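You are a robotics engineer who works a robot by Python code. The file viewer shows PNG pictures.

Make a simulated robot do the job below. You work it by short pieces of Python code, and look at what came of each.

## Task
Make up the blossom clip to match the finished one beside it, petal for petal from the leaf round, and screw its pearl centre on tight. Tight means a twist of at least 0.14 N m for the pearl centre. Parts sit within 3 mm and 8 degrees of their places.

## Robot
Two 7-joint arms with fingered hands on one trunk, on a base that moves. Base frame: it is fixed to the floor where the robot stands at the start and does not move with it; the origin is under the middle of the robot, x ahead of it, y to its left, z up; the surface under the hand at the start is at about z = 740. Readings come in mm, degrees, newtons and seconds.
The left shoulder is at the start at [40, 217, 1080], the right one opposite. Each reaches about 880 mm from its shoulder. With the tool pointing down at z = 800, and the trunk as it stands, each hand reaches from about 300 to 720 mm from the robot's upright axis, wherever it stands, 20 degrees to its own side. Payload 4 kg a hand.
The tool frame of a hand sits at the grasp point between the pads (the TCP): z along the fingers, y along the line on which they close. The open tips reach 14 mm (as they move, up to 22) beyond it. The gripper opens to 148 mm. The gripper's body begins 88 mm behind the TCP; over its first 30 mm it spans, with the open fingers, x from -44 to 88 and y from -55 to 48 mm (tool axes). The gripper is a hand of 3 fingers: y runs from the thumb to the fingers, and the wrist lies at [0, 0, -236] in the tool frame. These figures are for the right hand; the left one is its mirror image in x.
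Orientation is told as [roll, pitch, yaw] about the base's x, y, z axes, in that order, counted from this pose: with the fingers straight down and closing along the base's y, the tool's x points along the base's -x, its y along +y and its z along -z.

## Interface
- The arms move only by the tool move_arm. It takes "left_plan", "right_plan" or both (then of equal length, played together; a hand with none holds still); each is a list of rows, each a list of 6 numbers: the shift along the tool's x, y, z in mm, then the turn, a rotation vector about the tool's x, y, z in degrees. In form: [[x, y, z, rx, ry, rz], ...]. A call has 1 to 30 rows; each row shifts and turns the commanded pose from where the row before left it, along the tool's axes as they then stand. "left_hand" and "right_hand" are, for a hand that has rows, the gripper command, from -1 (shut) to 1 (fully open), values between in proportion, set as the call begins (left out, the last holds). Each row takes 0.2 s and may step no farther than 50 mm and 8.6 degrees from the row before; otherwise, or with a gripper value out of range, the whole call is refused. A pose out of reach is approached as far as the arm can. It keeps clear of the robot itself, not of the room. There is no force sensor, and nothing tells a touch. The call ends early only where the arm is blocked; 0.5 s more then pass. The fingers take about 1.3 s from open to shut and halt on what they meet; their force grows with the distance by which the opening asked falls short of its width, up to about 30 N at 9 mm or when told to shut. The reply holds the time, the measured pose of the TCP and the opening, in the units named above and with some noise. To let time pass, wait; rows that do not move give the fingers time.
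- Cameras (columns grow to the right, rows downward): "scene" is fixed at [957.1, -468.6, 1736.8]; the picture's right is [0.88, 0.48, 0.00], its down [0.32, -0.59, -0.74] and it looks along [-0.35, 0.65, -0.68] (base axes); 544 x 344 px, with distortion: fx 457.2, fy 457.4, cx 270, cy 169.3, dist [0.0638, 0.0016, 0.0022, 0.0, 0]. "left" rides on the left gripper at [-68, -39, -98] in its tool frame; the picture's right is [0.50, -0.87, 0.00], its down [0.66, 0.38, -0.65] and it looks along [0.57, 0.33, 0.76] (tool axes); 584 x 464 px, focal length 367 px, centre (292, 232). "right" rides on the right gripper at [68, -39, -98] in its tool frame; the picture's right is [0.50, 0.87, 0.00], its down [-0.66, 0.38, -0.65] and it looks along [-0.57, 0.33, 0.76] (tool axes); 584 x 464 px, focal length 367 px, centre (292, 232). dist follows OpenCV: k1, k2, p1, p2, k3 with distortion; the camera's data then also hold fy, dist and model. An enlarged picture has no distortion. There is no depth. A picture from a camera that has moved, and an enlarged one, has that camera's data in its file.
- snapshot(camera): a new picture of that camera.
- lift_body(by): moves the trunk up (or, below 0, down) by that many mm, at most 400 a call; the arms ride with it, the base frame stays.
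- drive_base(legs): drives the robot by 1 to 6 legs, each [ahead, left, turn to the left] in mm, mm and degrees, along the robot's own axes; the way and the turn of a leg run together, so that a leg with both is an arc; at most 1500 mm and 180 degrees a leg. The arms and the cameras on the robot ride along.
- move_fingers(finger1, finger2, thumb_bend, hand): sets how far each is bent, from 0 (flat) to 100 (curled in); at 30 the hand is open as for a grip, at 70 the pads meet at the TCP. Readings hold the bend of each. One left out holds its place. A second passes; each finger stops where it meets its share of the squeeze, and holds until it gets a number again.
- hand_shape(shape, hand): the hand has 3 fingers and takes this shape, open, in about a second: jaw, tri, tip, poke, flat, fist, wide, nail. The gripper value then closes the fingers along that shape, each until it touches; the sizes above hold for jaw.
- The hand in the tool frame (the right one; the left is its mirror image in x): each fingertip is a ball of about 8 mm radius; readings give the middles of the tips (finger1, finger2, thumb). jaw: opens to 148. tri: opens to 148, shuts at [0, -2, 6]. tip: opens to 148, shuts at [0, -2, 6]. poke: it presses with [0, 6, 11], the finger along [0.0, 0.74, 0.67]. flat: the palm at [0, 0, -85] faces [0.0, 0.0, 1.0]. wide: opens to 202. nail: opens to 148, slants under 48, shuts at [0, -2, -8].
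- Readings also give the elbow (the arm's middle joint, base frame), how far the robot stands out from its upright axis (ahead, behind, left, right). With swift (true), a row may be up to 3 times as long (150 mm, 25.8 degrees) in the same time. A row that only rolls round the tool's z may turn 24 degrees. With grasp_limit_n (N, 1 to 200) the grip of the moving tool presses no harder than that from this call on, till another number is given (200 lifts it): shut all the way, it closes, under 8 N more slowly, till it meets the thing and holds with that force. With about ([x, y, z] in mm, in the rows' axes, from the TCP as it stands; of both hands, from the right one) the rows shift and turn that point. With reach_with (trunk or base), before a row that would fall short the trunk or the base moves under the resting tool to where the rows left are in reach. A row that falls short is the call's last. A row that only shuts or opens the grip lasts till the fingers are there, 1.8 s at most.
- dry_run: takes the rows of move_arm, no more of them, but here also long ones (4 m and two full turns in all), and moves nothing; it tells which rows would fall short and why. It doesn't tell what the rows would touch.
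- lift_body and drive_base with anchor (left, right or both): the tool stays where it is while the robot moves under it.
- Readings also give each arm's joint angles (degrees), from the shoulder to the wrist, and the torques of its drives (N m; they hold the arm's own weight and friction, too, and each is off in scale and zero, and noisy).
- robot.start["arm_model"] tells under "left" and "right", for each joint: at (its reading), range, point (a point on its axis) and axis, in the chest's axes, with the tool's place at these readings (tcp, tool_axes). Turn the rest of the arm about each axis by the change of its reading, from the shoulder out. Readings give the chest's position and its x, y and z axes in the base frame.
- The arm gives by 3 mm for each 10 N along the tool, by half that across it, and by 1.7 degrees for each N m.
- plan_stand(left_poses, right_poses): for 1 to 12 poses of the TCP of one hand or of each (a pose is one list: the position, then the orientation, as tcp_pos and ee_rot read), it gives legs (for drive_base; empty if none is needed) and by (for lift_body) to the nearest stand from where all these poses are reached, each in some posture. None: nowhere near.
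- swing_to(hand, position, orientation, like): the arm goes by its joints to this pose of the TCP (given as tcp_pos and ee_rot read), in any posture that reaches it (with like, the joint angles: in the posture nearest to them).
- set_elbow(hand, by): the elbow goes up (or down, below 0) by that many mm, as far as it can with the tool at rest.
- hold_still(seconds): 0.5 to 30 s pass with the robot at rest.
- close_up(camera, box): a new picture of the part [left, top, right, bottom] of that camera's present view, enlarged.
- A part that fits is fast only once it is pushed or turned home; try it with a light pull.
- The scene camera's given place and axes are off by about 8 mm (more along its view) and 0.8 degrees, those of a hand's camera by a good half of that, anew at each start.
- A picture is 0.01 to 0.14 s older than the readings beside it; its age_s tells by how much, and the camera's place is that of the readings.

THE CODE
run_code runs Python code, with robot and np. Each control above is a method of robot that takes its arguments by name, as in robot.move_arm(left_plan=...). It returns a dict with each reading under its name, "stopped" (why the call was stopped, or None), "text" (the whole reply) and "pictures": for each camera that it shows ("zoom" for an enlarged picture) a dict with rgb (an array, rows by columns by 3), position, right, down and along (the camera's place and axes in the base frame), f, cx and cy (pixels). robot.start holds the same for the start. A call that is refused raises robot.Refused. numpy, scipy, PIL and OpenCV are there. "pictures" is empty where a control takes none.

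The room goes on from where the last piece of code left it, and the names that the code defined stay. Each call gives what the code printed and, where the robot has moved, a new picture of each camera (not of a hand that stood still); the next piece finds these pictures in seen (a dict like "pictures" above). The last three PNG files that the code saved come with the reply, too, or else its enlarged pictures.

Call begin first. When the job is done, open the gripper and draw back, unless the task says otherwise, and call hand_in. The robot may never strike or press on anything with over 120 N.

Request:
begin()

```text
The code runs in /workdir/runs/start0.
clock: 0.0
left_tcp_pos: [164.0, 588.3, 1050.3]
left_ee_rot: [0.1, 0.2, 0.0]
left_gripper_width: 148.0
left_shape: jaw
left_bend: [30.0, 30.0, 30.0]
left_fingertips: [[-71.3, 41.0, 6.0], [71.5, 41.2, 5.8], [-0.2, -81.9, 5.9]]
left_joint angles: [112.1, 22.8, 61.0, 106.0, 18.8, 128.1, 87.5]
left_joint torques: [8.74, -4.17, -6.19, -1.11, 0.09, -0.21, -0.05]
left_elbow: [335.1, 382.6, 1216.5]
right_tcp_pos: [452.8, 16.8, 1001.8]
right_ee_rot: [0.0, 0.1, -0.1]
right_gripper_width: 148.1
right_shape: jaw
right_bend: [30.0, 30.0, 30.0]
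right_fingertips: [[72.2, 40.6, 6.0], [-70.5, 41.7, 6.5], [-0.1, -81.8, 6.4]]
right_joint angles: [108.3, 10.6, -85.5, 91.6, -112.5, 119.7, 132.3]
right_joint torques: [16.72, -0.74, 7.1, -0.99, -0.04, 0.03, -0.14]
right_elbow: [385.2, -257.2, 1196.1]
trunk travel left (down, up): [-250.0, 256.0]
robot x, y, heading: [1.1, 1.6, -0.2]
stands out: [535.0, 276.0, 643.0, 310.0]
chest position: [4.9, 1.2, 1080.3]
chest axes: [[1.0, 0.0, -0.0041], [0.0, 1.0, -0.0017], [0.0041, 0.0017, 1.0]]
at 0 s; pictures: scene, right, left
```

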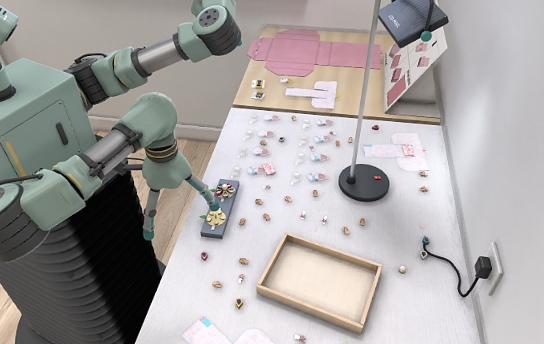

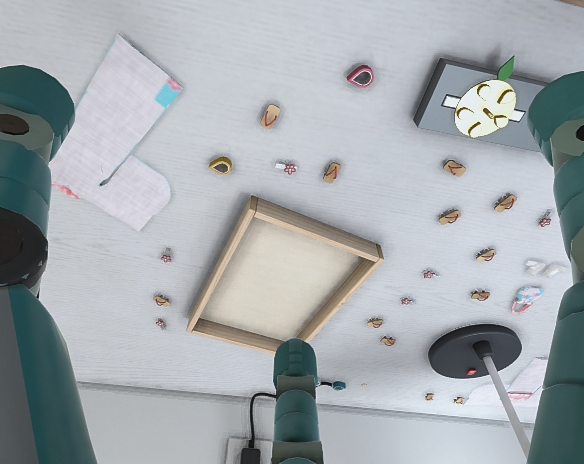

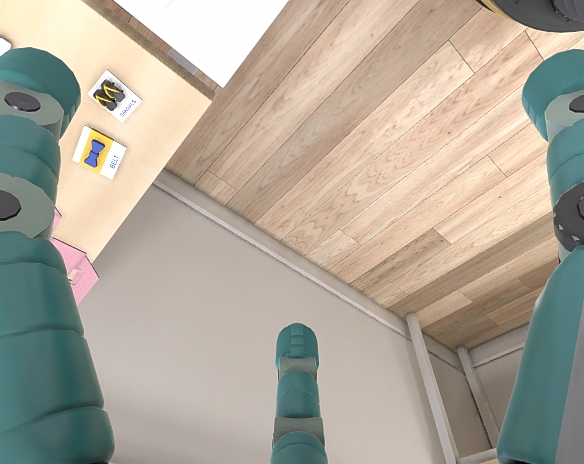

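```python
print(robot.start.keys())
from PIL import Image
import cv2
def save(p,name):
    Image.fromarray(p['rgb']).save(name)
r=robot.close_up(camera='scene',box=[180,170,260,250]); save(r['pictures']['zoom'],'a.png')
print(r['text'])
r=robot.close_up(camera='right',box=[410,40,550,160]); save(r['pictures']['zoom'],'b.png')
r=robot.close_up(camera='scene',box=[180,95,460,344]); save(r['pictures']['zoom'],'c.png')
print({k:v for k,v in r['pictures']['zoom'].items() if k!='rgb'}, r['pictures']['zoom']['rgb'].shape)
print(robot.start['arm_model'])
for c in robot.start['pictures']: print(c,{k:v for k,v in robot.start['pictures'][c].items() if k!='rgb'})
```

```text
dict_keys(['stopped', 'text', 'clock', 'left_tcp_pos', 'left_ee_rot', 'left_gripper_width', 'left_shape', 'left_bend', 'left_fingertips', 'left_joint angles', 'left_joint torques', 'left_elbow', 'right_tcp_pos', 'right_ee_rot', 'right_gripper_width', 'right_shape', 'right_bend', 'right_fingertips', 'right_joint angles', 'right_joint torques', 'right_elbow', 'trunk travel left (down, up)', 'robot x, y, heading', 'stands out', 'chest position', 'chest axes', 'pictures', 'arm_model'])
4.33 times; it has an f, cx and cy of its own
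{'position': array([ 957.1, -468.6, 1736.8]), 'right': array([0.8777, 0.4792, 0.    ]), 'down': array([ 0.3244, -0.5943, -0.7359]), 'along': array([-0.3526,  0.6459, -0.6771]), 'f': 640.5, 'cx': 203.2, 'cy': 103.8, 'age_s': 0.045} (346, 544, 3)
{'left': {'at': [112.09, 22.81, 61.04, 106.01, 18.81, 128.09, 87.5], 'range': [[-66.0, 170.0], [-23.0, 147.0], [-147.0, 147.0], [2.0, 144.0], [-164.0, 164.0], [-164.0, 164.0], [-172.0, 172.0]], 'point': [[35.5, 144.5, 1.2], [35.5, 214.7, 1.3], [129.0, 257.1, 39.8], [332.0, 380.3, 139.1], [289.1, 457.5, 170.7], [154.3, 583.7, 210.6], [154.6, 583.9, 155.6]], 'axis': [[0.0, -1.0, -0.0017], [-0.3799, -0.0016, 0.925], [-0.8527, -0.3871, -0.3508], [-0.1587, -0.4478, 0.8799], [0.7137, -0.6679, -0.2112], [0.0363, -0.8671, 0.4968], [-0.0056, -0.0041, 1.0]], 'slides': [False, False, False, False, False, False, False], 'tcp': [155.6, 584.7, -25.1], 'tool_axes': [[-1.0, -0.0016, -0.0056], [-0.0016, 1.0, 0.0041], [0.0056, 0.0041, -1.0]]}, 'right': {'at': [108.27, 10.55, -85.5, 91.6, -112.49, 119.66, 132.34], 'range': [[-66.0, 170.0], [-23.0, 147.0], [-147.0, 147.0], [2.0, 144.0], [-164.0, 164.0], [-164.0, 164.0], [-172.0, 172.0]], 'point': [[35.5, -148.3, 0.7], [35.5, -218.4, 0.6], [137.7, -238.6, 34.8], [380.5, -256.1, 118.5], [419.5, -173.3, 139.1], [442.5, 12.7, 162.8], [442.9, 12.9, 107.8]], 'axis': [[0.0, -1.0, -0.0017], [0.3175, 0.0016, -0.9483], [0.9322, -0.1837, 0.3118], [-0.3301, -0.0787, 0.9407], [0.1222, 0.9846, 0.1253], [-0.5784, 0.6435, -0.5013], [0.006, 0.0037, -1.0]], 'slides': [False, False, False, False, False, False, False], 'tcp': [444.0, 13.6, -72.9], 'tool_axes': [[-1.0, 0.0028, -0.006], [0.0027, 1.0, 0.0038], [0.006, 0.0037, -1.0]]}}
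scene {'position': array([ 957.1, -468.6, 1736.8]), 'right': array([0.8777, 0.4792, 0.    ]), 'down': array([ 0.3244, -0.5943, -0.7359]), 'along': array([-0.3526,  0.6459, -0.6771]), 'f': 457.2, 'cx': 270.0, 'cy': 169.3, 'fy': 457.4, 'dist': array([0.0638, 0.0016, 0.0022, 0.    , 0.    ]), 'model': 'radial', 'age_s': 0.045}
right {'position': array([ 384.8,  -22.4, 1099.5]), 'right': array([-4.980e-01,  8.671e-01,  1.000e-04]), 'down': array([0.6572, 0.3773, 0.6525]), 'along': array([ 0.5658,  0.3251, -0.7578]), 'f': 366.8, 'cx': 292.0, 'cy': 232.0, 'age_s': 0.018}
left {'position': array([ 231.8,  549.1, 1146.6]), 'right': array([-0.4998, -0.8661,  0.0019]), 'down': array([-0.6539,  0.3788,  0.6548]), 'along': array([-0.5679,  0.326 , -0.7558]), 'f': 366.8, 'cx': 292.0, 'cy': 232.0, 'age_s': 0.042}
at 0 s; pictures: a.png, b.png, c.png
```

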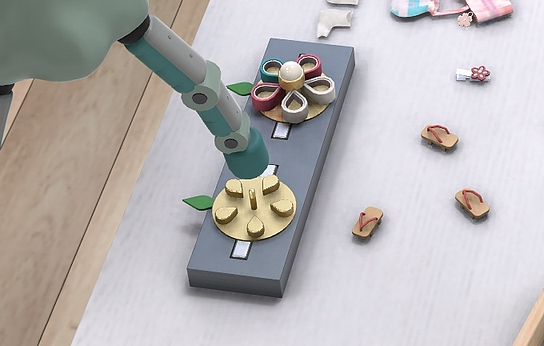

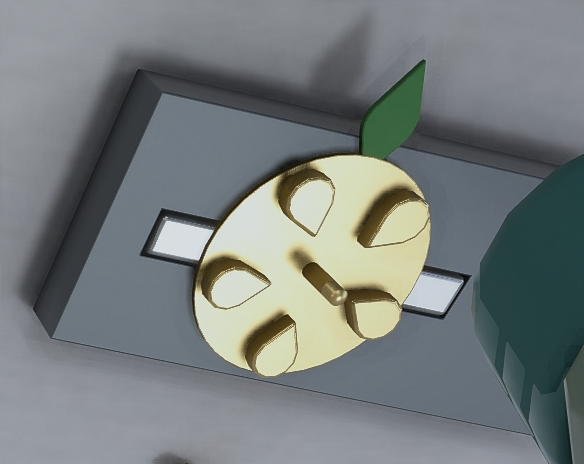

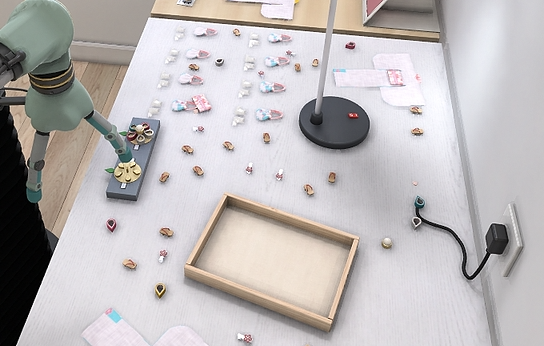

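```python
def zoom(cam,box,name=None):
    r=robot.close_up(camera=cam,box=[float(b) for b in box]); p=r['pictures']['zoom']
    if name: save(p,name)
    return p
Z={}
def tile(ps,cols,name):
    h=max(p['rgb'].shape[0] for p in ps); w=max(p['rgb'].shape[1] for p in ps)
    rows=(len(ps)+cols-1)//cols
    im=np.zeros((rows*h,cols*w,3),np.uint8)
    for i,p in enumerate(ps):
        a=p['rgb']; im[(i//cols)*h:(i//cols)*h+a.shape[0],(i%cols)*w:(i%cols)*w+a.shape[1]]=a
    Image.fromarray(im).save(name)
ps=[zoom('scene',b) for b in [[220,100,340,176],[330,100,450,176],[220,170,340,246],[340,170,460,246]]]
tile(ps,2,'a.png'); Z['a']=ps
ps=[zoom('scene',b) for b in [[170,240,290,316],[360,220,480,296],[170,268,290,344],[280,268,400,344]]]
tile(ps,2,'b.png'); Z['b']=ps
p=zoom('scene',[205,175,245,205],'c.png'); Z['c']=p
print(p['f'])
```

```text
5273.0
at 0 s; pictures: a.png, b.png, c.png
```

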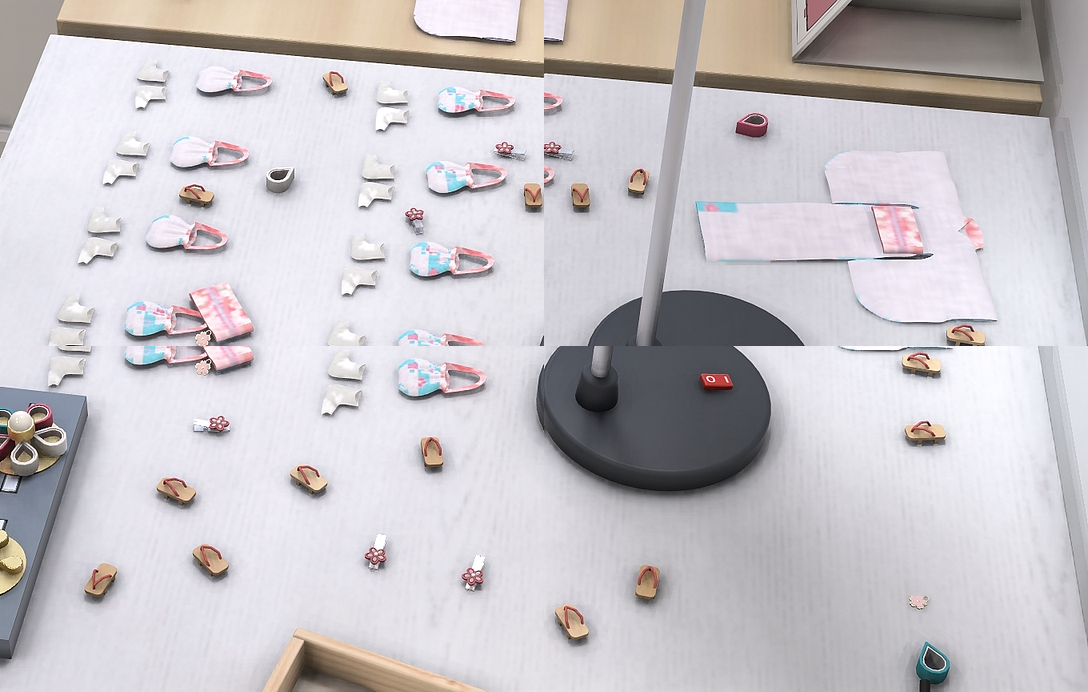

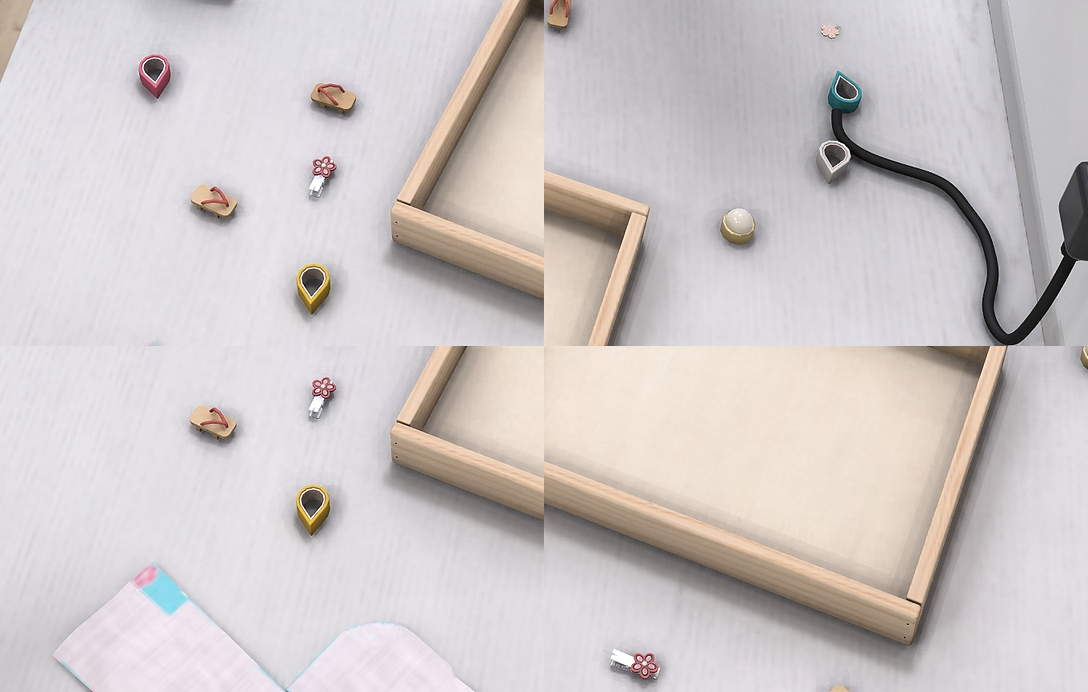

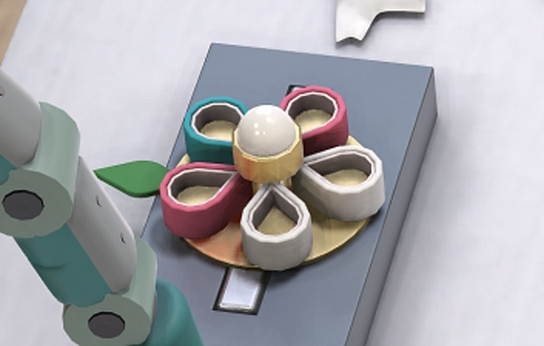

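```python
from scipy.spatial.transform import Rotation as Rot
np.set_printoptions(precision=2,suppress=True,linewidth=150)
def ray(p,u,v):
    x=(u-p['cx'])/p['f']; y=(v-p['cy'])/p.get('fy',p['f'])
    if p.get('dist') is not None and np.any(p['dist']):
        K=np.array([[p['f'],0,p['cx']],[0,p.get('fy',p['f']),p['cy']],[0,0,1]])
        x,y=cv2.undistortPoints(np.array([[[u,v]]],float),K,np.array(p['dist'],float))[0,0]
    d=np.array(p['right'])*x+np.array(p['down'])*y+np.array(p['along'])
    return np.array(p['position'],float),d/np.linalg.norm(d)
def onz(p,u,v,z):
    o,d=ray(p,u,v); return o+d*(z-o[2])/d[2]
def proj(p,P):
    d=np.array(P,float)-p['position']; z=d@p['along']
    return np.stack([p['cx']+p['f']*(d@p['right'])/z,p['cy']+p['f']*(d@p['down'])/z],-1)
def tri(obs):
    A=np.zeros((3,3));b=np.zeros(3);rs=[]
    for p,u,v in obs:
        o,d=ray(p,u,v);M=np.eye(3)-np.outer(d,d);A+=M;b+=M@o;rs.append((o,M))
    X=np.linalg.solve(A,b)
    return X,[round(float(np.linalg.norm(M@(X-o))),2) for o,M in rs]
a=Z['a'];b=Z['b']
for n,p,u,v in [('white1',a[0],280,175),('pink2',a[1],752-544,120),('teal',b[1],845-544,90),('white2',b[1],833-544,157),('pearl',b[1],738-544,222),('pink1',b[0],154,72),('yellow',b[0],313,282),('lamp',a[3],655-544,390-346),('cordend',b[1],838-544,115),('plug',b[1],1080-544,210),('tray1',b[0],395,205),('tray2',b[1],647-544,205),('tray3',b[3],918-544,603-346),('tray4',a[2],298,633-346)]:
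    print(n,onz(p,u,v,750))
s=robot.start['pictures']['scene']
for n,u,v in [('clip',217,218),('model',223,190),('edge',231,108),('edge',135,343),('far',441,125),('far',478,343)]:
    print(n,onz(s,u,v,740),onz(s,u,v,765))
R=robot.start['pictures']['right']
print(tri([(s,217.2,215.5),(R,490,112)]))
print(tri([(b[0],154,72),(R,361,76)]))
print(tri([(b[0],313,282),(R,220,166)]))
```

```text
white1 [403.81 629.07 750.  ]
pink2 [662.94 848.33 750.  ]
teal [948.77 428.86 750.  ]
white2 [955.53 376.24 750.  ]
pearl [920.32 305.44 750.  ]
pink1 [451.18  95.25 750.  ]
yellow [604.1   22.28 750.  ]
lamp [721.39 571.03 750.  ]
cordend [950.03 408.14 750.  ]
plug [1088.66  406.66  750.  ]
tray1 [618.79  84.54 750.  ]
tray2 [871.38 291.94 750.  ]
tray3 [884.85 110.46 750.  ]
tray4 [606.17 264.87 750.  ]
clip [403.19 227.41 740.  ] [417.08 209.95 765.  ]
model [356.4  331.02 740.  ] [371.46 310.97 765.  ]
edge [145.85 711.06 740.  ] [166.2  681.47 765.  ]
edge [ 447.51 -170.35  740.  ] [ 460.29 -177.83  765.  ]
far [860.93 979.63 740.  ] [863.34 943.31 765.  ]
far [1122.75  201.9   740.  ] [1118.6   185.09  765.  ]
(array([413.35, 213.42, 764.57]), [4.0, 4.0])
(array([450.99,  91.34, 750.59]), [3.32, 3.32])
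(array([603.74,  16.37, 752.2 ]), [4.65, 4.65])
at 0 s; pictures: none, as the robot has not moved
```

```python
R0=np.diag([-1.,1,-1])
def Rm(rpy): return Rot.from_euler('xyz',rpy,degrees=True).as_matrix()@R0
def rpy(R): return Rot.from_matrix(R@R0).as_euler('xyz',degrees=True)
last=robot.start
def pose(h,r=None):
    r=r or last
    return np.array(r[h+'_tcp_pos'],float),Rm(r[h+'_ee_rot'])
for i in range(4):
    last=robot.hold_still(seconds=0.5); print(last['right_tcp_pos'],last['right_ee_rot'],last['robot x, y, heading'],last['right_joint torques'])
print(last['text'])
for n,P in [('teal',[949,429,755]),('white2',[955,376,755]),('pearl',[920,305,755]),('pink2',[663,848,755]),('white1',[404,629,755]),('pink1',[451,92,755]),('clip',[413,213,775])]:
    for h in ['left','right']:
        try:
            r=robot.plan_stand(**{h+'_poses':[P+[0,0,0]]}); print(n,h,r['text'])
        except Exception as e: print(n,h,'ERR',e)
```

```text
[451.8, 16.4, 1002.1] [-0.1, 0.2, -0.1] [1.1, 1.6, -0.2] [16.5, -1.2, 6.91, -1.21, -0.18, 0.09, 0.02]
[451.9, 16.5, 1002.0] [0.0, 0.2, -0.1] [1.1, 1.6, -0.2] [16.98, -0.66, 6.52, -1.33, -0.11, 0.02, -0.07]
[451.9, 16.5, 1002.0] [0.0, 0.2, -0.1] [1.1, 1.6, -0.2] [17.34, -0.54, 6.68, -1.13, -0.11, 0.02, -0.09]
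[451.9, 16.5, 1002.0] [0.0, 0.2, -0.1] [1.1, 1.6, -0.2] [16.01, -0.09, 6.39, -1.46, -0.07, 0.01, -0.14]
clock: 2.0
left_tcp_pos: [163.8, 588.2, 1050.4]
left_ee_rot: [0.1, 0.2, 0.0]
left_gripper_width: 148.0
left_shape: jaw
left_bend: [30.0, 30.0, 30.0]
left_fingertips: [[-71.3, 41.0, 6.0], [71.5, 41.2, 5.8], [-0.2, -81.9, 5.9]]
left_joint angles: [112.1, 22.8, 61.0, 106.0, 18.7, 128.1, 87.5]
left_joint torques: [8.72, -4.13, -6.06, -1.24, 0.1, -0.2, -0.05]
left_elbow: [335.4, 387.0, 1216.6]
right_tcp_pos: [451.9, 16.5, 1002.0]
right_ee_rot: [0.0, 0.2, -0.1]
right_gripper_width: 148.1
right_shape: jaw
right_bend: [30.0, 30.0, 30.0]
right_fingertips: [[72.2, 40.6, 6.0], [-70.5, 41.7, 6.5], [-0.1, -81.8, 6.4]]
right_joint angles: [108.3, 10.5, -85.5, 91.6, -112.5, 119.7, 132.4]
right_joint torques: [16.01, -0.09, 6.39, -1.46, -0.07, 0.01, -0.14]
right_elbow: [385.2, -257.2, 1196.1]
trunk travel left (down, up): [-250.0, 256.0]
robot x, y, heading: [1.1, 1.6, -0.2]
stands out: [534.0, 276.0, 643.0, 310.0]
chest position: [4.9, 1.2, 1080.3]
chest axes: [[1.0, 0.0, -0.0041], [0.0, 1.0, -0.0017], [0.0041, 0.0017, 1.0]]
teal left legs: None
by: None
teal right legs: None
by: None
white2 left legs: None
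by: None
white2 right legs: None
by: None
pearl left legs: [[150.0, 75.0, 0.0], [0.0, 0.0, -60.0]]
by: -200.0
pearl right legs: None
by: None
pink2 left legs: [[0.0, 375.0, 0.0], [0.0, 0.0, -30.0]]
by: -200.0
pink2 right legs: [[-150.0, 750.0, 0.0], [0.0, 0.0, 90.0]]
by: -100.0
white1 left legs: [[75.0, 0.0, 0.0]]
by: 0.0
white1 right legs: [[0.0, 375.0, 0.0], [0.0, 0.0, 30.0]]
by: 0.0
pink1 left legs: []
by: 0.0
pink1 right legs: []
by: 0.0
clip left legs: []
by: 0.0
clip right legs: [[0.0, 75.0, 0.0]]
by: 0.0
at 2 s; pictures: scene
```

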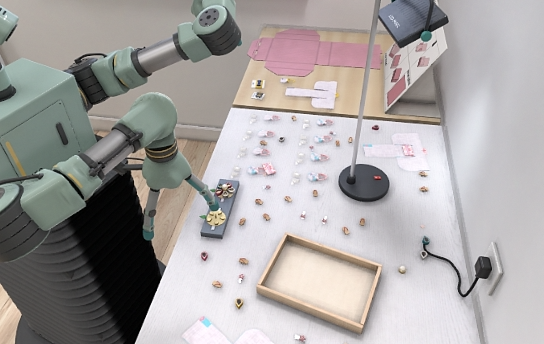

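```python
def rows_to(p0,Ra,p1,Rb,step=40,astep=7.5,nmin=1):
    rv=Rot.from_matrix(Ra.T@Rb).as_rotvec(degrees=True)
    d=np.array(p1,float)-p0
    n=max(nmin,int(np.ceil(np.linalg.norm(d)/step)),int(np.ceil(np.linalg.norm(rv)/astep)))
    rows=[];Rc=Ra.copy();dR=Rot.from_rotvec(rv/n,degrees=True).as_matrix()
    for i in range(n):
        rows.append([float(x) for x in list(Rc.T@d/n)+list(rv/n)]);Rc=Rc@dR
    return rows
def st(h,r=None):
    r=r or last
    print(h,'t',r['clock'],r[h+'_tcp_pos'],r[h+'_ee_rot'],'w',r[h+'_gripper_width'],'J',r[h+'_joint angles'],'stopped',r['stopped'])
def mv(h,rows,grip=None,**kw):
    global last
    for i in range(0,len(rows),30):
        a={h+'_plan':rows[i:i+30]}
        if grip is not None: a[h+'_hand']=float(grip)
        last=robot.move_arm(**a,**kw)
        if last['stopped']: print('STOPPED',last['stopped']); break
    return last
def goto(h,P,Rt=None,grip=None,step=40,astep=7.5,fix=0,quiet=False,**kw):
    p,R=pose(h)
    if Rt is None: Rt=R
    Rt=np.array(Rt,float)
    if Rt.shape==(3,): Rt=Rm(Rt)
    mv(h,rows_to(p,R,P,Rt,step,astep),grip,**kw)
    for i in range(fix):
        if last['stopped']: break
        p,R=pose(h)
        if np.linalg.norm(p-P)<0.25 and np.degrees(Rot.from_matrix(R.T@Rt).magnitude())<0.3: break
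        mv(h,rows_to(p,R,P,Rt,step,astep))
    if not quiet: st(h)
    return last
def dry(h,P,Rt):
    p,R=pose(h); Rt=np.array(Rt,float)
    if Rt.shape==(3,): Rt=Rm(Rt)
    r=robot.dry_run(**{h+'_plan':rows_to(p,R,P,Rt,60,15)}); return r['text']
print(dry('right',[420,180,900],[0,0,0]))
print(dry('right',[400,250,900],[0,0,30]))
for shp in ['tip','tri','nail']:
    last=robot.hand_shape(shape=shp,hand='right'); print(shp,last['right_fingertips'],last['right_bend'],last['right_gripper_width'])
    for g in [-0.4,-0.6,-0.75,-1]:
        mv('right',[[0]*6],g); print(g,last['right_fingertips'],last['right_bend'],last['right_gripper_width'])
        if g==-0.75: save(last['pictures']['right'],shp+'.png')
```

```text
every row is in reach
right fingertips at the last pose, as now bent (base frame): [[349.0, 221.0, 895.0], [491.0, 221.0, 896.0], [419.0, 98.0, 895.0]]
right hand would fall short: row 5 (row 5: joint 2 at its end (1 is at the shoulder); short by 18.0 mm and 2.0 degrees; no clear posture reaches the last pose from here; it does with the base 71.0 mm ahead and 71.0 to the left; it does with the tool turned by [13.0, 7.0, 0.0] degrees about the base axes; with reach_with the robot looks for a place from which the rows are in reach)
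right fingertips at the last pose, as now bent (base frame): [[318.0, 250.0, 895.0], [441.0, 321.0, 896.0], [441.0, 179.0, 896.0]]
tip [[72.2, 40.6, 6.0], [-70.5, 41.7, 6.5], [-0.1, -81.8, 6.4]] [30.0, 30.0, 30.0] 148.1
-0.4 [[25.7, 14.4, 6.1], [-25.0, 15.6, 5.8], [-0.2, -30.3, 6.4]] [58.0, 58.0, 58.0] 44.6
-0.6 [[19.7, 11.3, 5.2], [-19.2, 10.5, 6.1], [-0.2, -23.0, 5.7]] [63.0, 63.0, 63.0] 27.9
-0.75 [[10.4, 6.0, 4.7], [-10.2, 5.3, 3.4], [0.2, -14.7, 5.3]] [69.0, 69.0, 65.0] 17.0
Traceback (most recent call last):
  File "code5", line 43, in <module>
    if g==-0.75: save(last['pictures']['right'],shp+'.png')
                      ~~~~~~~~~~~~~~~~^^^^^^^^^
KeyError: 'right'
at 8 s; pictures: scene, right
```

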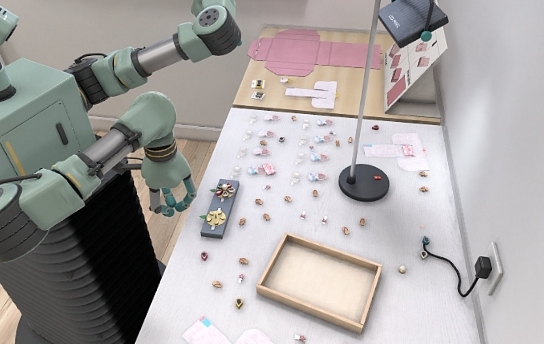

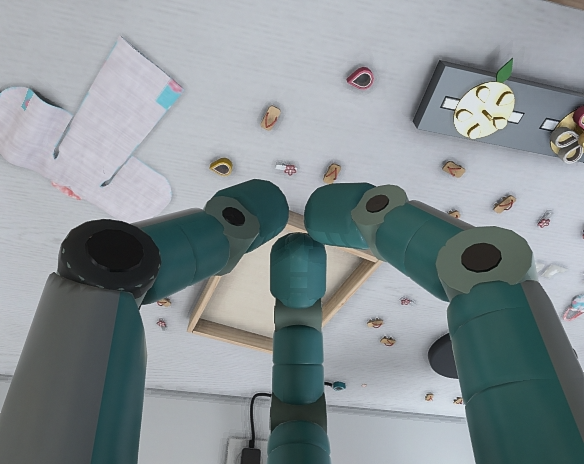

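```python
print(last['pictures'].keys())
def snap(cam,name=None):
    p=robot.snapshot(camera=cam)['pictures'][cam]
    if name: save(p,name)
    return p
ps=[]
for shp in ['jaw','nail']:
    last=robot.hand_shape(shape=shp,hand='right'); print(shp,last['right_fingertips'],last['right_bend'],last['right_gripper_width'])
    for g in [-0.4,-0.6,-0.75,-1]:
        mv('right',[[0]*6]*3,g); print(g,last['right_fingertips'],last['right_bend'],last['right_gripper_width'])
        if g in(-0.6,-0.75): ps.append(snap('right'))
        if g==-0.75 and shp=='nail': zoom('scene',[130,160,210,230],'b.png')
tile(ps,2,'a.png')
```

```text
dict_keys([])
jaw [[69.3, 40.1, 7.3], [-69.8, 40.7, 6.3], [0.1, -81.2, 6.4]] [31.0, 31.0, 32.0] 140.6
-0.4 [[25.5, 15.0, 6.2], [-26.2, 15.1, 6.7], [-0.1, -29.9, 5.8]] [58.0, 58.0, 58.0] 44.8
-0.6 [[20.5, 11.1, 6.9], [-20.8, 11.3, 5.8], [-0.4, -22.3, 6.1]] [62.0, 62.0, 62.0] 29.4
-0.75 [[16.1, 9.5, 6.1], [-14.4, 9.1, 5.5], [-0.5, -17.1, 6.0]] [65.0, 65.0, 65.0] 19.7
-1 [[5.2, 2.7, 6.3], [-5.0, 2.5, 6.6], [-0.2, -5.8, 5.2]] [71.0, 71.0, 70.0] 0.0
nail [[66.8, 39.4, 7.5], [-67.1, 38.7, 7.6], [-0.3, -78.4, 6.6]] [32.0, 32.0, 32.0] 140.9
-0.4 [[25.8, 14.7, -8.8], [-26.4, 15.7, -9.1], [0.2, -30.1, -8.2]] [62.0, 62.0, 51.0] 43.0
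-0.6 [[18.9, 11.8, -7.9], [-20.2, 11.7, -8.5], [0.2, -23.1, -8.1]] [67.0, 67.0, 55.0] 29.5
-0.75 [[13.6, 7.4, -9.4], [-13.8, 8.3, -8.8], [0.0, -17.2, -8.6]] [71.0, 71.0, 58.0] 18.0
-1 [[5.7, 3.5, -7.6], [-4.6, 3.1, -7.8], [0.8, -5.1, -8.1]] [75.0, 75.0, 83.0] 0.0
at 24 s; pictures: scene, right, b.png, a.png
```

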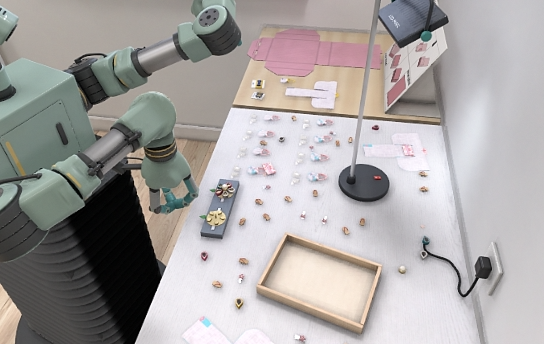

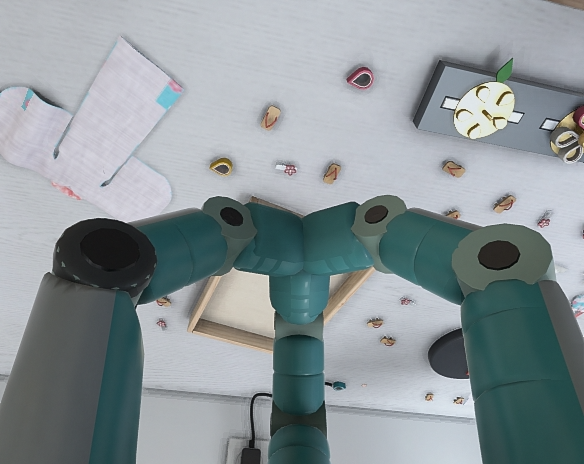

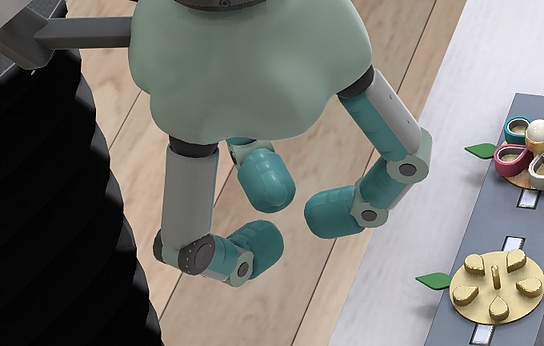

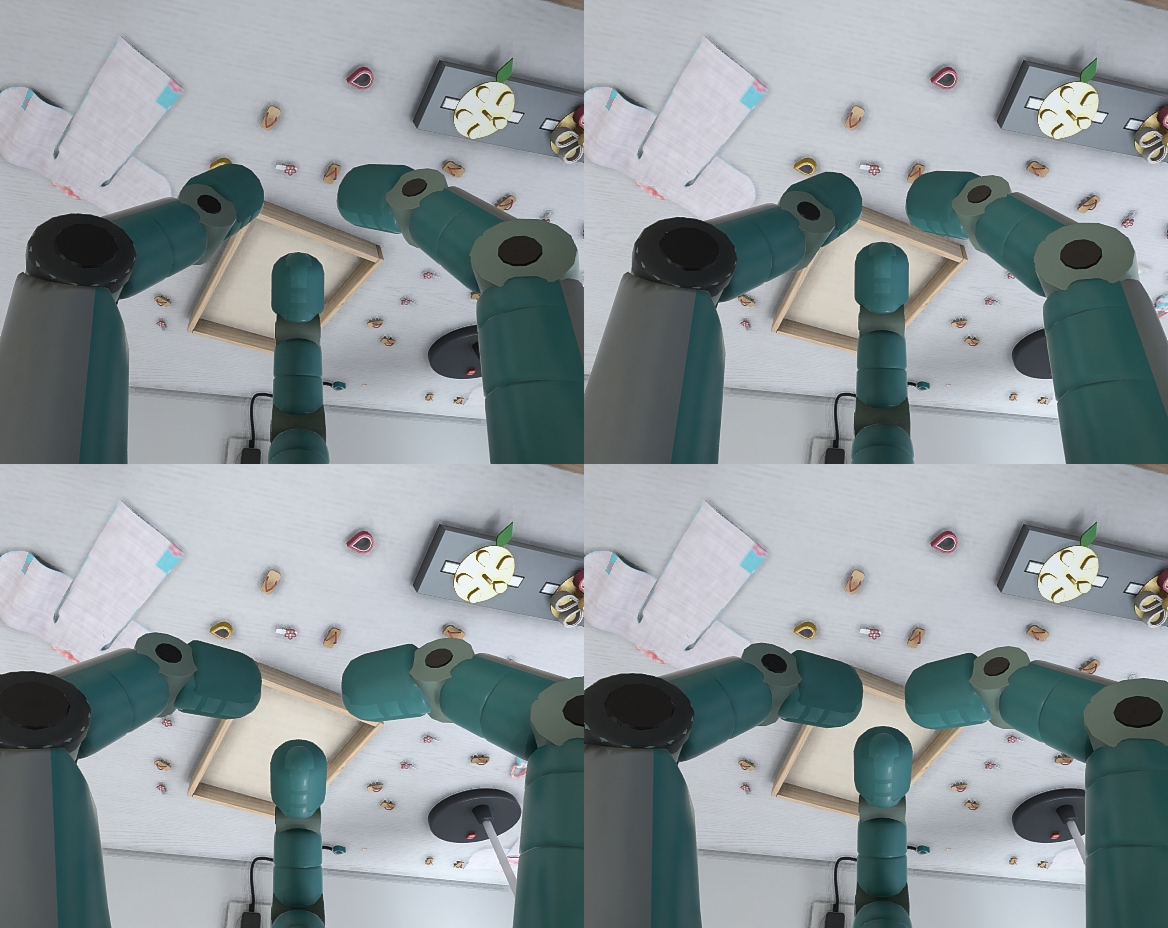

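```python
last=robot.hand_shape(shape='jaw',hand='right')
V=[]
def zoomat(cam,P,half_mm,name=None,p=None):
    p=p or snap(cam)
    u,v=proj(p,P); d=(np.array(P)-p['position'])@p['along']; hw=half_mm*p['f']/d
    H,W=p['rgb'].shape[:2]
    hw=min(hw,H/2); hx=hw*W/H
    u=min(max(u,hx),W-hx); v=min(max(v,hw),H-hw)
    z=zoom(cam,[u-hx,v-hw,u+hx,v+hw],name)
    z['tcp']=pose(cam) if cam!='scene' else None
    return z
clip=np.array([413,213,765.])
goto('right',[415,190,900],[0,0,0],1)
goto('right',[415,200,840],[0,0,0],1)
last=robot.hold_still(seconds=0.5)
z=zoomat('right',clip,42,'a.png');V.append(z)
z=zoomat('right',[375,312,770],42,'b.png');M0=z
for y in [-60,-120,-180,60]: print(y,dry('right',[415,200,840],[0,0,y]))
```

```text
right t 26.8 [416.0, 188.9, 899.1] [-0.2, 0.0, -0.2] w 147.4 J [97.9, -15.2, -88.9, 74.6, -118.7, 111.1, 144.1] stopped None
right t 27.6 [413.3, 201.4, 840.4] [0.1, 0.0, 0.1] w 147.4 J [91.5, -17.3, -92.2, 72.9, -121.7, 106.2, 146.4] stopped None
-60 right hand would fall short: row 5 (row 5: joint 5, 7 at its end (1 is at the shoulder); short by 1.0 mm and 11.0 degrees; another posture of the arm reaches the last pose; with reach_with the robot looks for a place from which the rows are in reach)
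right fingertips at the last pose, as now bent (base frame): [[415.0, 281.0, 833.0], [486.0, 158.0, 834.0], [344.0, 158.0, 833.0]]
-120 right hand would fall short: row 4, 5, 6, 7, 8, 9 (row 4: joint 5, 7 at its end (1 is at the shoulder); short by 2.0 mm and 4.0 degrees; another posture of the arm reaches the last pose; with reach_with the robot looks for a place from which the rows are in reach)
right fingertips at the last pose, as now bent (base frame): [[486.0, 240.0, 834.0], [414.0, 117.0, 834.0], [344.0, 240.0, 833.0]]
-180 every row is in reach
right fingertips at the last pose, as now bent (base frame): [[486.0, 158.0, 834.0], [344.0, 158.0, 833.0], [415.0, 281.0, 833.0]]
60 every row is in reach
right fingertips at the last pose, as now bent (base frame): [[344.0, 158.0, 833.0], [415.0, 281.0, 833.0], [486.0, 158.0, 834.0]]
at 28 s; pictures: scene, right, a.png, b.png
```

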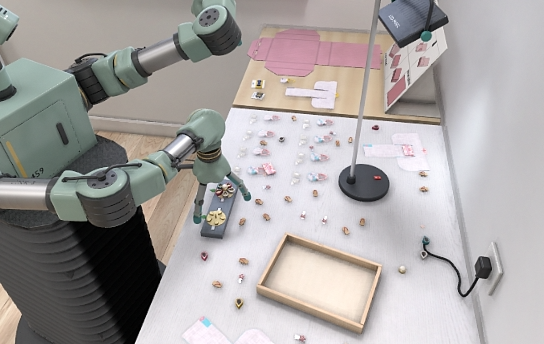

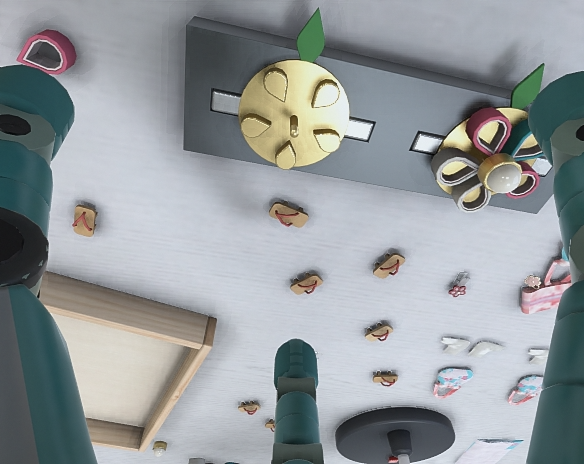

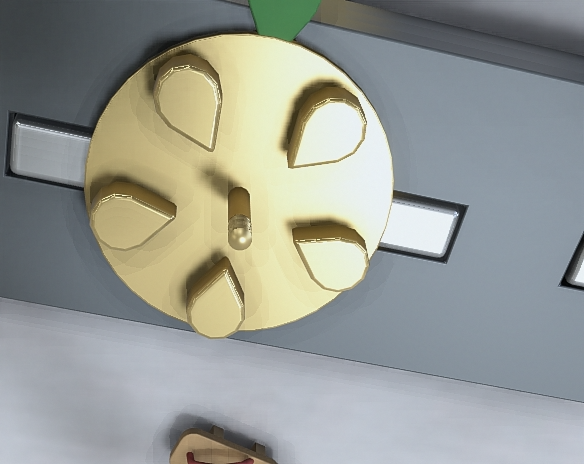

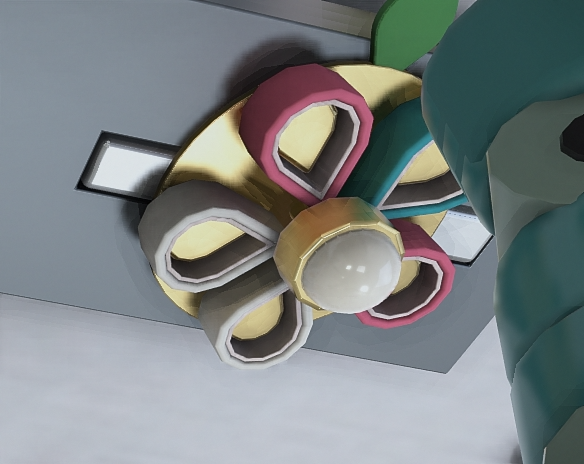

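```python
F=[]
def view(h,P,half,store=V):
    global last
    last=robot.hold_still(seconds=0.5)
    p=snap(h);p['tcp']=pose(h);F.append(p)
    z=zoomat(h,P,half,p=p);store.append(z);return z
for y,off in [(60,0),(120,0),(180,0),(240,0)]:
    R=Rm([0,0,y]); P=np.array([413,213,835.])+R@np.array([0.866,-0.5,0])*15
    t=dry('right',P,R); 
    if not t.startswith('every'): print(y,t); continue
    goto('right',P,R,astep=8)
    view('right',clip,42)
tile(V[1:],2,'a.png')
```

```text
right t 30.3 [412.6, 197.0, 834.1] [-0.2, 0.1, 59.9] w 147.4 J [95.0, -17.0, -98.0, 74.4, -113.5, 98.8, 90.4] stopped None
right t 33.1 [426.1, 205.5, 833.6] [0.0, 0.2, 119.9] w 147.4 J [98.1, -19.5, -102.5, 68.3, -105.6, 94.4, 27.4] stopped None
right t 35.6 [425.2, 220.0, 836.2] [0.0, -0.1, -179.7] w 147.4 J [98.5, -22.2, -104.4, 64.5, -102.8, 92.6, -33.7] stopped None
right t 38.2 [414.7, 229.7, 833.8] [-0.2, -0.1, -120.0] w 147.4 J [95.9, -23.1, -101.7, 64.7, -107.7, 95.3, -92.4] stopped None
at 39 s; pictures: scene, right, a.png
```

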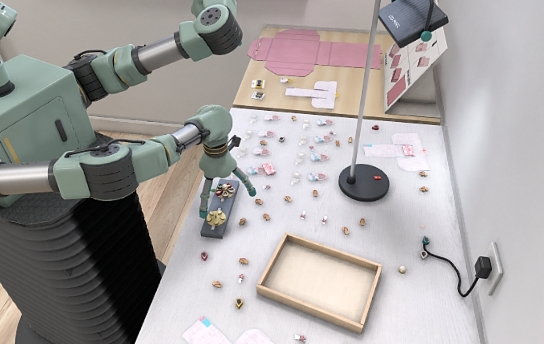

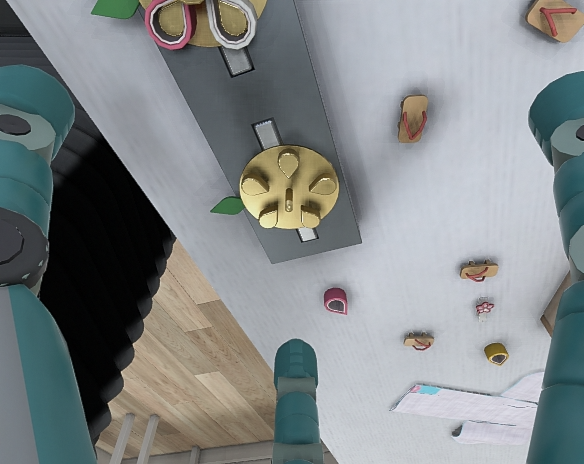

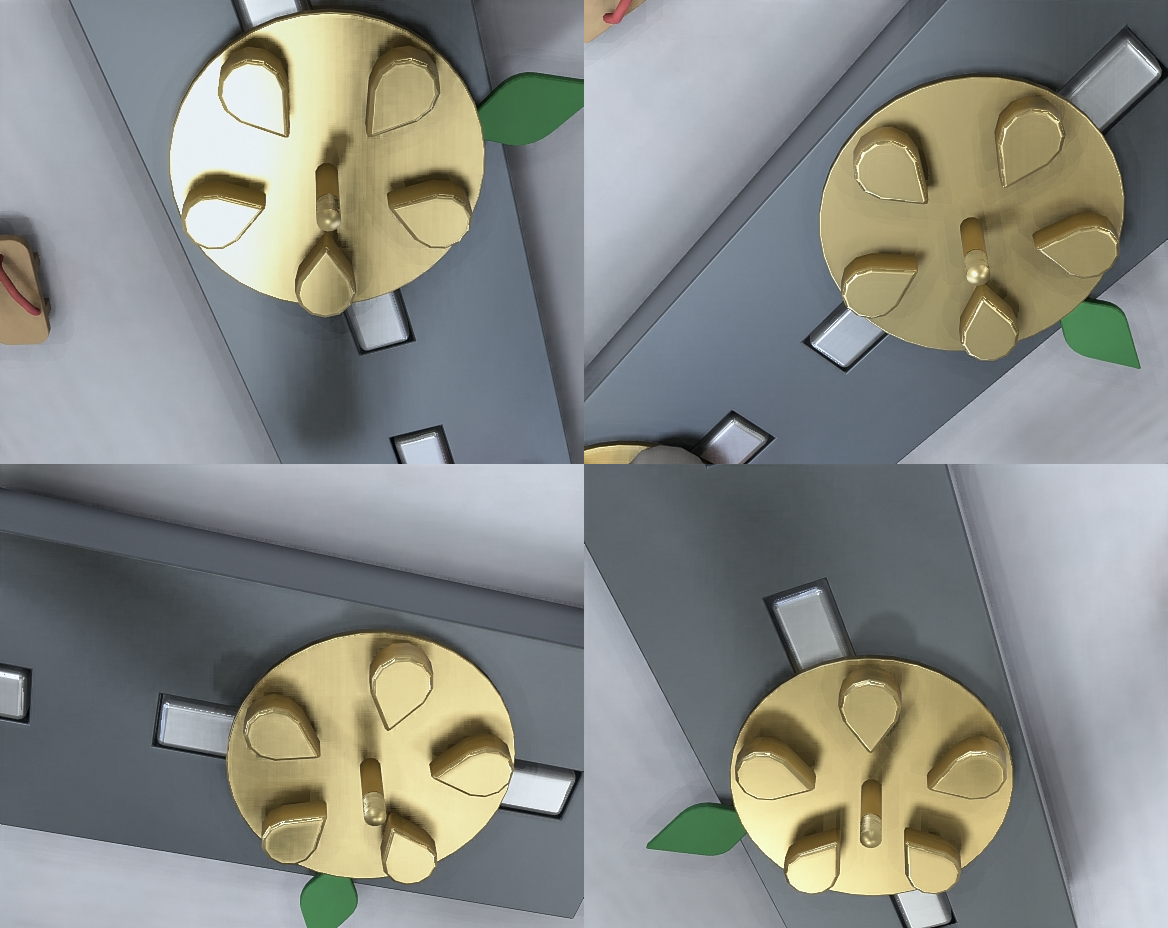

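```python
from scipy.optimize import least_squares
obs={0:{'A':(213,151),'E':(291,168),'D':(295,240),'C':(228,264),'B':(176,217),'ml':(9,111),'mx':(5,176),'pl':(468,206),'px':(447,263)},
1:{'A':(369,136),'B':(288,135),'C':(265,207),'D':(326,246),'E':(391,208),'px':(361,354),'pl':(415,340)},
2:{k:(u-584,v) for k,(u,v) in {'B':(1005,186),'C':(926,203),'D':(916,270),'E':(985,298),'A':(1038,249),'leaf':(1140,367),'mx':(1127,26),'px':(802,342),'pl':(846,373)}.items()},
3:{k:(u,v-464) for k,(u,v) in {'C':(387,729),'D':(318,757),'E':(324,816),'A':(388,823),'B':(433,775),'px':(159,693),'pl':(152,745),'mx':(581,770),'ml':(565,818)}.items()},
4:{k:(u-584,v-464) for k,(u,v) in {'D':(870,751),'E':(814,790),'A':(838,843),'B':(906,843),'C':(929,789),'leaf':(647,848),'pl':(763,598),'px':(826,577)}.items()}}
for z in V:
    p,R=z['tcp']; print(R.T@(z['position']-p),R.T@z['right'],R.T@z['down'],R.T@z['along'],z['f'],z['cx'],z['cy'])
def camR(p): 
    M=np.stack([p['right'],p['down'],p['along']],1); U,_,Vt=np.linalg.svd(M); return U@Vt
def corrected(p,cal,dp=np.zeros(6)):
    # cal: shift (camera axes) and rotvec (deg, camera axes); dp: error of the tcp reading in base axes
    Rc=camR(p); pos=np.array(p['position'],float)+Rc@cal[:3]; Rc=Rc@Rot.from_rotvec(cal[3:6],degrees=True).as_matrix()
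    if np.any(dp):
        t=p['tcp'][0]; D=Rot.from_rotvec(dp[3:],degrees=True).as_matrix(); pos=t+D@(pos-t)+dp[:3]; Rc=D@Rc
    q=dict(p); q.update(position=pos,right=Rc[:,0],down=Rc[:,1],along=Rc[:,2]); return q
def bundle(V,obs,cal0=np.zeros(6),sp=0.5,sr=0.12,spx=1.5,sc=(4,0.5)):
    names=sorted({k for o in obs.values() for k in o}); ids=list(obs)
    X0=np.array([tri([(V[i],*obs[i][k]) for i in ids if k in obs[i]])[0] for k in names])
    def f(x):
        cal=x[:6];dp=x[6:6+6*len(ids)].reshape(-1,6);X=x[6+6*len(ids):].reshape(-1,3)
        r=[(cal[:3]-cal0[:3])/sc[0],(cal[3:]-cal0[3:])/sc[1],(dp[:,:3]/sp).ravel(),(dp[:,3:]/sr).ravel()]
        for j,i in enumerate(ids):
            q=corrected(V[i],cal,dp[j])
            for k,uv in obs[i].items(): r.append((proj(q,X[names.index(k)])-uv)/spx)
        return np.concatenate(r)
    x0=np.concatenate([cal0,np.zeros(6*len(ids)),X0.ravel()])
    s=least_squares(f,x0,loss='soft_l1',f_scale=2,diff_step=None,x_scale=1.0)
    C=np.linalg.inv(s.jac.T@s.jac)
    x=s.x; print('cal',x[:6],'sd',np.sqrt(np.diag(C))[:6],'rms',np.sqrt(np.mean(s.fun[6+6*len(ids):]**2))*spx)
    print(x[6:6+6*len(ids)].reshape(-1,6))
    return x[:6],x[6:6+6*len(ids)].reshape(-1,6),dict(zip(names,x[6+6*len(ids):].reshape(-1,3)))
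cal,dp,X=bundle(V,obs)
for k in X: print(k,X[k])
```

```text
[ 67.11 -39.97 -96.88] [ 0.5   0.87 -0.  ] [-0.66  0.38 -0.65] [-0.57  0.33  0.76] 1021.0 233.5 512.6
[ 68.61 -39.47 -97.39] [ 0.5   0.87 -0.  ] [-0.66  0.38 -0.65] [-0.57  0.33  0.76] 1040.8 292.3 434.8
[ 68.01 -41.03 -99.56] [ 0.5   0.87 -0.  ] [-0.65  0.38 -0.66] [-0.57  0.33  0.75] 1043.5 284.3 447.5
[ 69.34 -39.66 -97.6 ] [0.5  0.87 0.  ] [-0.65  0.38 -0.65] [-0.57  0.33  0.76] 1044.9 292.9 449.6
[ 67.53 -39.48 -98.48] [0.5  0.87 0.  ] [-0.66  0.38 -0.65] [-0.57  0.33  0.76] 1043.4 295.6 440.4
cal [-2.26 -1.36 -0.9   0.25 -0.05  0.04] sd [1.06 3.41 3.61 0.35 0.36 0.4 ] rms 0.9859337561859001
[[-0.23  0.03  0.3  -0.01  0.01  0.03]
 [ 0.46  0.06  0.03  0.01 -0.02 -0.01]
 [-0.27 -0.28 -0.11 -0.02  0.02  0.02]
 [-0.06  0.27  0.08  0.    0.01 -0.04]
 [ 0.12 -0.08 -0.3   0.02 -0.01  0.  ]]
A [403.32 188.71 772.65]
B [416.52 188.53 772.61]
C [420.34 201.13 772.59]
D [409.81 208.82 772.68]
E [399.19 201.05 773.33]
leaf [364.94 182.73 766.65]
ml [417.51 157.07 764.93]
mx [427.96 161.06 764.93]
pl [391.89 234.26 764.85]
px [402.51 237.84 764.78]
at 39 s; pictures: none, as the robot has not moved
```

```python
bundle(V,obs,sp=0.03,sr=0.01)
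CAM={'right':(np.array([68.,-39,-98]),None),'left':(np.array([-68.,-39,-98]),None)}
def nomR(h):
    c,s=np.cos(np.radians(30)),0.5; a=np.arcsin(0.6525)
    if h=='right':
        along=np.array([-c*np.sin(a),s*np.sin(a),np.cos(a)]); right=np.array([s,c,0])
    else:
        along=np.array([c*np.sin(a),s*np.sin(a),np.cos(a)]); right=np.array([s,-c,0])
    return np.stack([right,np.cross(along,right),along],1)
print(nomR('right'),nomR('left'))
def toolpose(h,p):
    R=camR(p)@nomR(h).T; return np.array(p['position'])-R@CAM[h][0],R
for z in V:
    t,R=toolpose('right',z); print(t,rpy(R),z['tcp'][0],rpy(z['tcp'][1]))
for i in range(6):
    mv('right',[[0,0,-5*(-1)**i,0,0,0]]); p=snap('right'); t,R=toolpose('right',p)
    print(t,rpy(R),last['right_tcp_pos'],last['right_ee_rot'],last['right_joint angles'])
```

```text
cal [-2.66 -3.49  0.19  0.63  0.01  0.21] sd [0.96 2.79 3.18 0.34 0.31 0.32] rms 1.4571766361005305
[[ 0.   -0.    0.   -0.   -0.    0.  ]
 [ 0.02  0.   -0.    0.   -0.   -0.  ]
 [-0.02 -0.03  0.01 -0.    0.    0.  ]
 [-0.01  0.02  0.    0.    0.   -0.  ]
 [ 0.01  0.01 -0.01  0.   -0.    0.  ]]
[[ 0.5  -0.66 -0.57]
 [ 0.87  0.38  0.33]
 [ 0.   -0.65  0.76]] [[ 0.5   0.66  0.57]
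 [-0.87  0.38  0.33]
 [ 0.   -0.65  0.76]]
[415.2  201.08 840.18] [ 0.53 -0.02  0.32] [414.3 201.8 841.2] [0.4 0.  0.3]
[412.87 196.29 833.82] [-0.23 -0.06 59.89] [412.8 196.9 834.3] [-0.3  0.  59.9]
[427.35 206.75 835.62] [  0.18  -0.08 119.91] [426.1 205.5 833.6] [  0.    0.2 119.9]
[426.27 220.7  836.07] [  -0.01   -0.15 -179.82] [425.2 220.  836.3] [   0.     0.  -179.8]
[413.73 229.42 834.76] [  -0.15   -0.21 -120.11] [414.4 229.8 834.1] [  -0.2   -0.1 -120.1]
[413.2  227.64 840.24] [  -0.16   -0.21 -120.12] [413.3, 228.0, 838.7] [-0.2, -0.1, -120.2] [96.5, -23.0, -101.4, 65.0, -107.4, 95.6, -92.3]
[413.23 228.19 833.68] [  -0.07   -0.19 -120.14] [413.0, 228.0, 835.2] [-0.2, -0.1, -120.2] [96.0, -23.1, -101.8, 65.0, -107.6, 95.2, -92.0]
[411.97 229.78 838.78] [  -0.1    -0.21 -120.12] [412.7, 228.9, 838.1] [-0.2, -0.1, -120.2] [96.5, -23.1, -101.5, 65.1, -107.4, 95.5, -92.1]
[413.05 228.46 833.03] [  -0.12   -0.17 -120.14] [412.8, 229.5, 832.6] [-0.2, -0.1, -120.2] [95.9, -23.1, -101.9, 65.0, -107.6, 95.1, -91.9]
[412.77 229.67 838.41] [  -0.15   -0.18 -120.16] [412.9, 229.4, 839.7] [-0.2, -0.1, -120.2] [96.5, -23.2, -101.6, 64.8, -107.2, 95.5, -92.3]
[414.34 227.42 834.71] [  -0.05   -0.29 -120.16] [413.5, 228.5, 834.7] [-0.2, -0.1, -120.2] [96.1, -23.2, -101.9, 64.9, -107.4, 95.1, -92.1]
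at 42 s; pictures: scene
```

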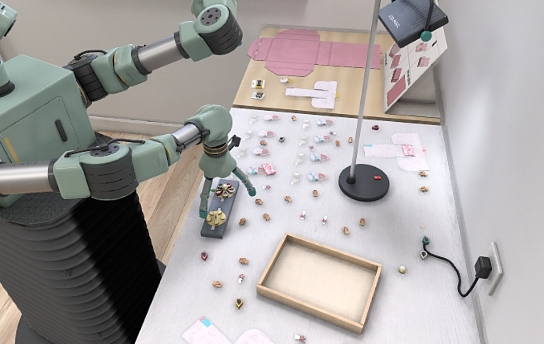

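```python
cmd={'right':[np.array([413.1,228.6,834.1]),Rm([-0.15,-0.15,-120.15])],'left':[np.array([163.9,588.2,1050.4]),Rm([0.1,0.2,0])]}
def sync(h):
    cmd[h]=list(pose(h))
def mv(h,rows,grip=None,**kw):
    global last
    for i in range(0,len(rows),30):
        a={h+'_plan':rows[i:i+30]}
        if grip is not None: a[h+'_hand']=float(grip)
        last=robot.move_arm(**a,**kw)
        p,R=cmd[h]
        for r in rows[i:i+30]:
            p=p+R@np.array(r[:3],float); R=R@Rot.from_rotvec(np.array(r[3:],float),degrees=True).as_matrix()
        cmd[h]=[p,R]
        pm,Rr=pose(h)
        if last['stopped'] or np.linalg.norm(pm-p)>12 or np.degrees(Rot.from_matrix(R.T@Rr).magnitude())>5:
            print('STOPPED/short',last['stopped'],pm-p,last['text'][:400]); sync(h); raise RuntimeError('short')
    return last
def st(h,r=None):
    r=r or last; pm,Rr=pose(h,r)
    print(h,'t',r['clock'],r[h+'_tcp_pos'],r[h+'_ee_rot'],'err',pm-cmd[h][0],Rot.from_matrix(Rr@cmd[h][1].T).as_rotvec(degrees=True),'w',r[h+'_gripper_width'],'J',r[h+'_joint angles'])
def asR(Rt,h):
    if Rt is None: return cmd[h][1]
    Rt=np.array(Rt,float)
    return Rm(Rt) if Rt.shape==(3,) else Rt
def goto(h,P,Rt=None,grip=None,step=40,astep=8,quiet=False,check=True,nmin=1,**kw):
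    Rt=asR(Rt,h); rows=rows_to(*cmd[h],P,Rt,step,astep,nmin)
    if check and (len(rows)>1):
        t=robot.dry_run(**{h+'_plan':rows if len(rows)<=30 else rows_to(*cmd[h],P,Rt,400,20,nmin=25)})['text']
        if not t.startswith('every'): raise RuntimeError(t)
    mv(h,rows,grip,**kw)
    if not quiet: st(h)
    return last
def dry(h,P,Rt=None):
    return robot.dry_run(**{h+'_plan':rows_to(*cmd[h],P,asR(Rt,h),60,12)})['text'].split('\n')[0]
def view(h,P,half,store=None,wait=0.5):
    global last
    if wait: last=robot.hold_still(seconds=wait)
    p=snap(h);p['tcp']=pose(h);p['h']=h;p['cmd']=[cmd[h][0].copy(),cmd[h][1].copy()];F.append(p)
    z=zoomat(h,P,half,p=p);z['h']=h;z['cmd']=p['cmd']
    if store is not None: store.append(z)
    return z
def lookpose(h,P,yaw,tilt,dist):
    # tool tilted about the camera's right axis so that the camera looks more steeply down; P in the picture's middle
    R=Rm([0,0,yaw])@Rot.from_rotvec(nomR(h)[:,0]*tilt,degrees=True).as_matrix()
    c=np.array(P)-R@nomR(h)[:,2]*dist
    return c-R@CAM[h][0],R
clip=np.array([409.8,197.6,772.])
for yaw in (240,120):
  for tilt in (30,-30):
    P,R=lookpose('right',clip,yaw,tilt,215); print(yaw,tilt,P,R@nomR('right')[:,2],dry('right',P,R))
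```

```text
240 30 [409.57 218.74 859.18] [-0.   -0.19 -0.98] every row is in reach
240 -30 [409.57 283.67 797.28] [-0.   -0.94 -0.33] right hand would fall short: row 1, 2, 3 (row 1: joint 2 at its end (1 is at the shoulder); short by 21.0 mm and 9.0 degrees; no clear posture reaches the last pose from here; it does with the base 0.0 mm ahead and 200.0 to the left; with reach_with the robot looks for a place from which the rows are in reach)
120 30 [428.22 187.22 859.18] [-0.16  0.09 -0.98] right hand would fall short: row 11 (row 11: joint 2, 5 at its end (1 is at the shoulder); short by 4.0 mm and 12.0 degrees; no clear posture reaches the last pose from here; it does with the base 71.0 mm ahead and 71.0 to the left; it does with the tool turned by [6.0, -12.0, 6.0] degrees about the base axes; with reach_with the robot looks for a place from which the rows are in reach)
120 -30 [484.45 154.76 797.28] [-0.82  0.47 -0.33] right hand would fall short: row 3 (row 3: joint 2 at its end (1 is at the shoulder); short by 2.0 mm and 3.0 degrees; another posture of the arm reaches the last pose; with reach_with the robot looks for a place from which the rows are in reach)
at 42 s; pictures: scene
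```

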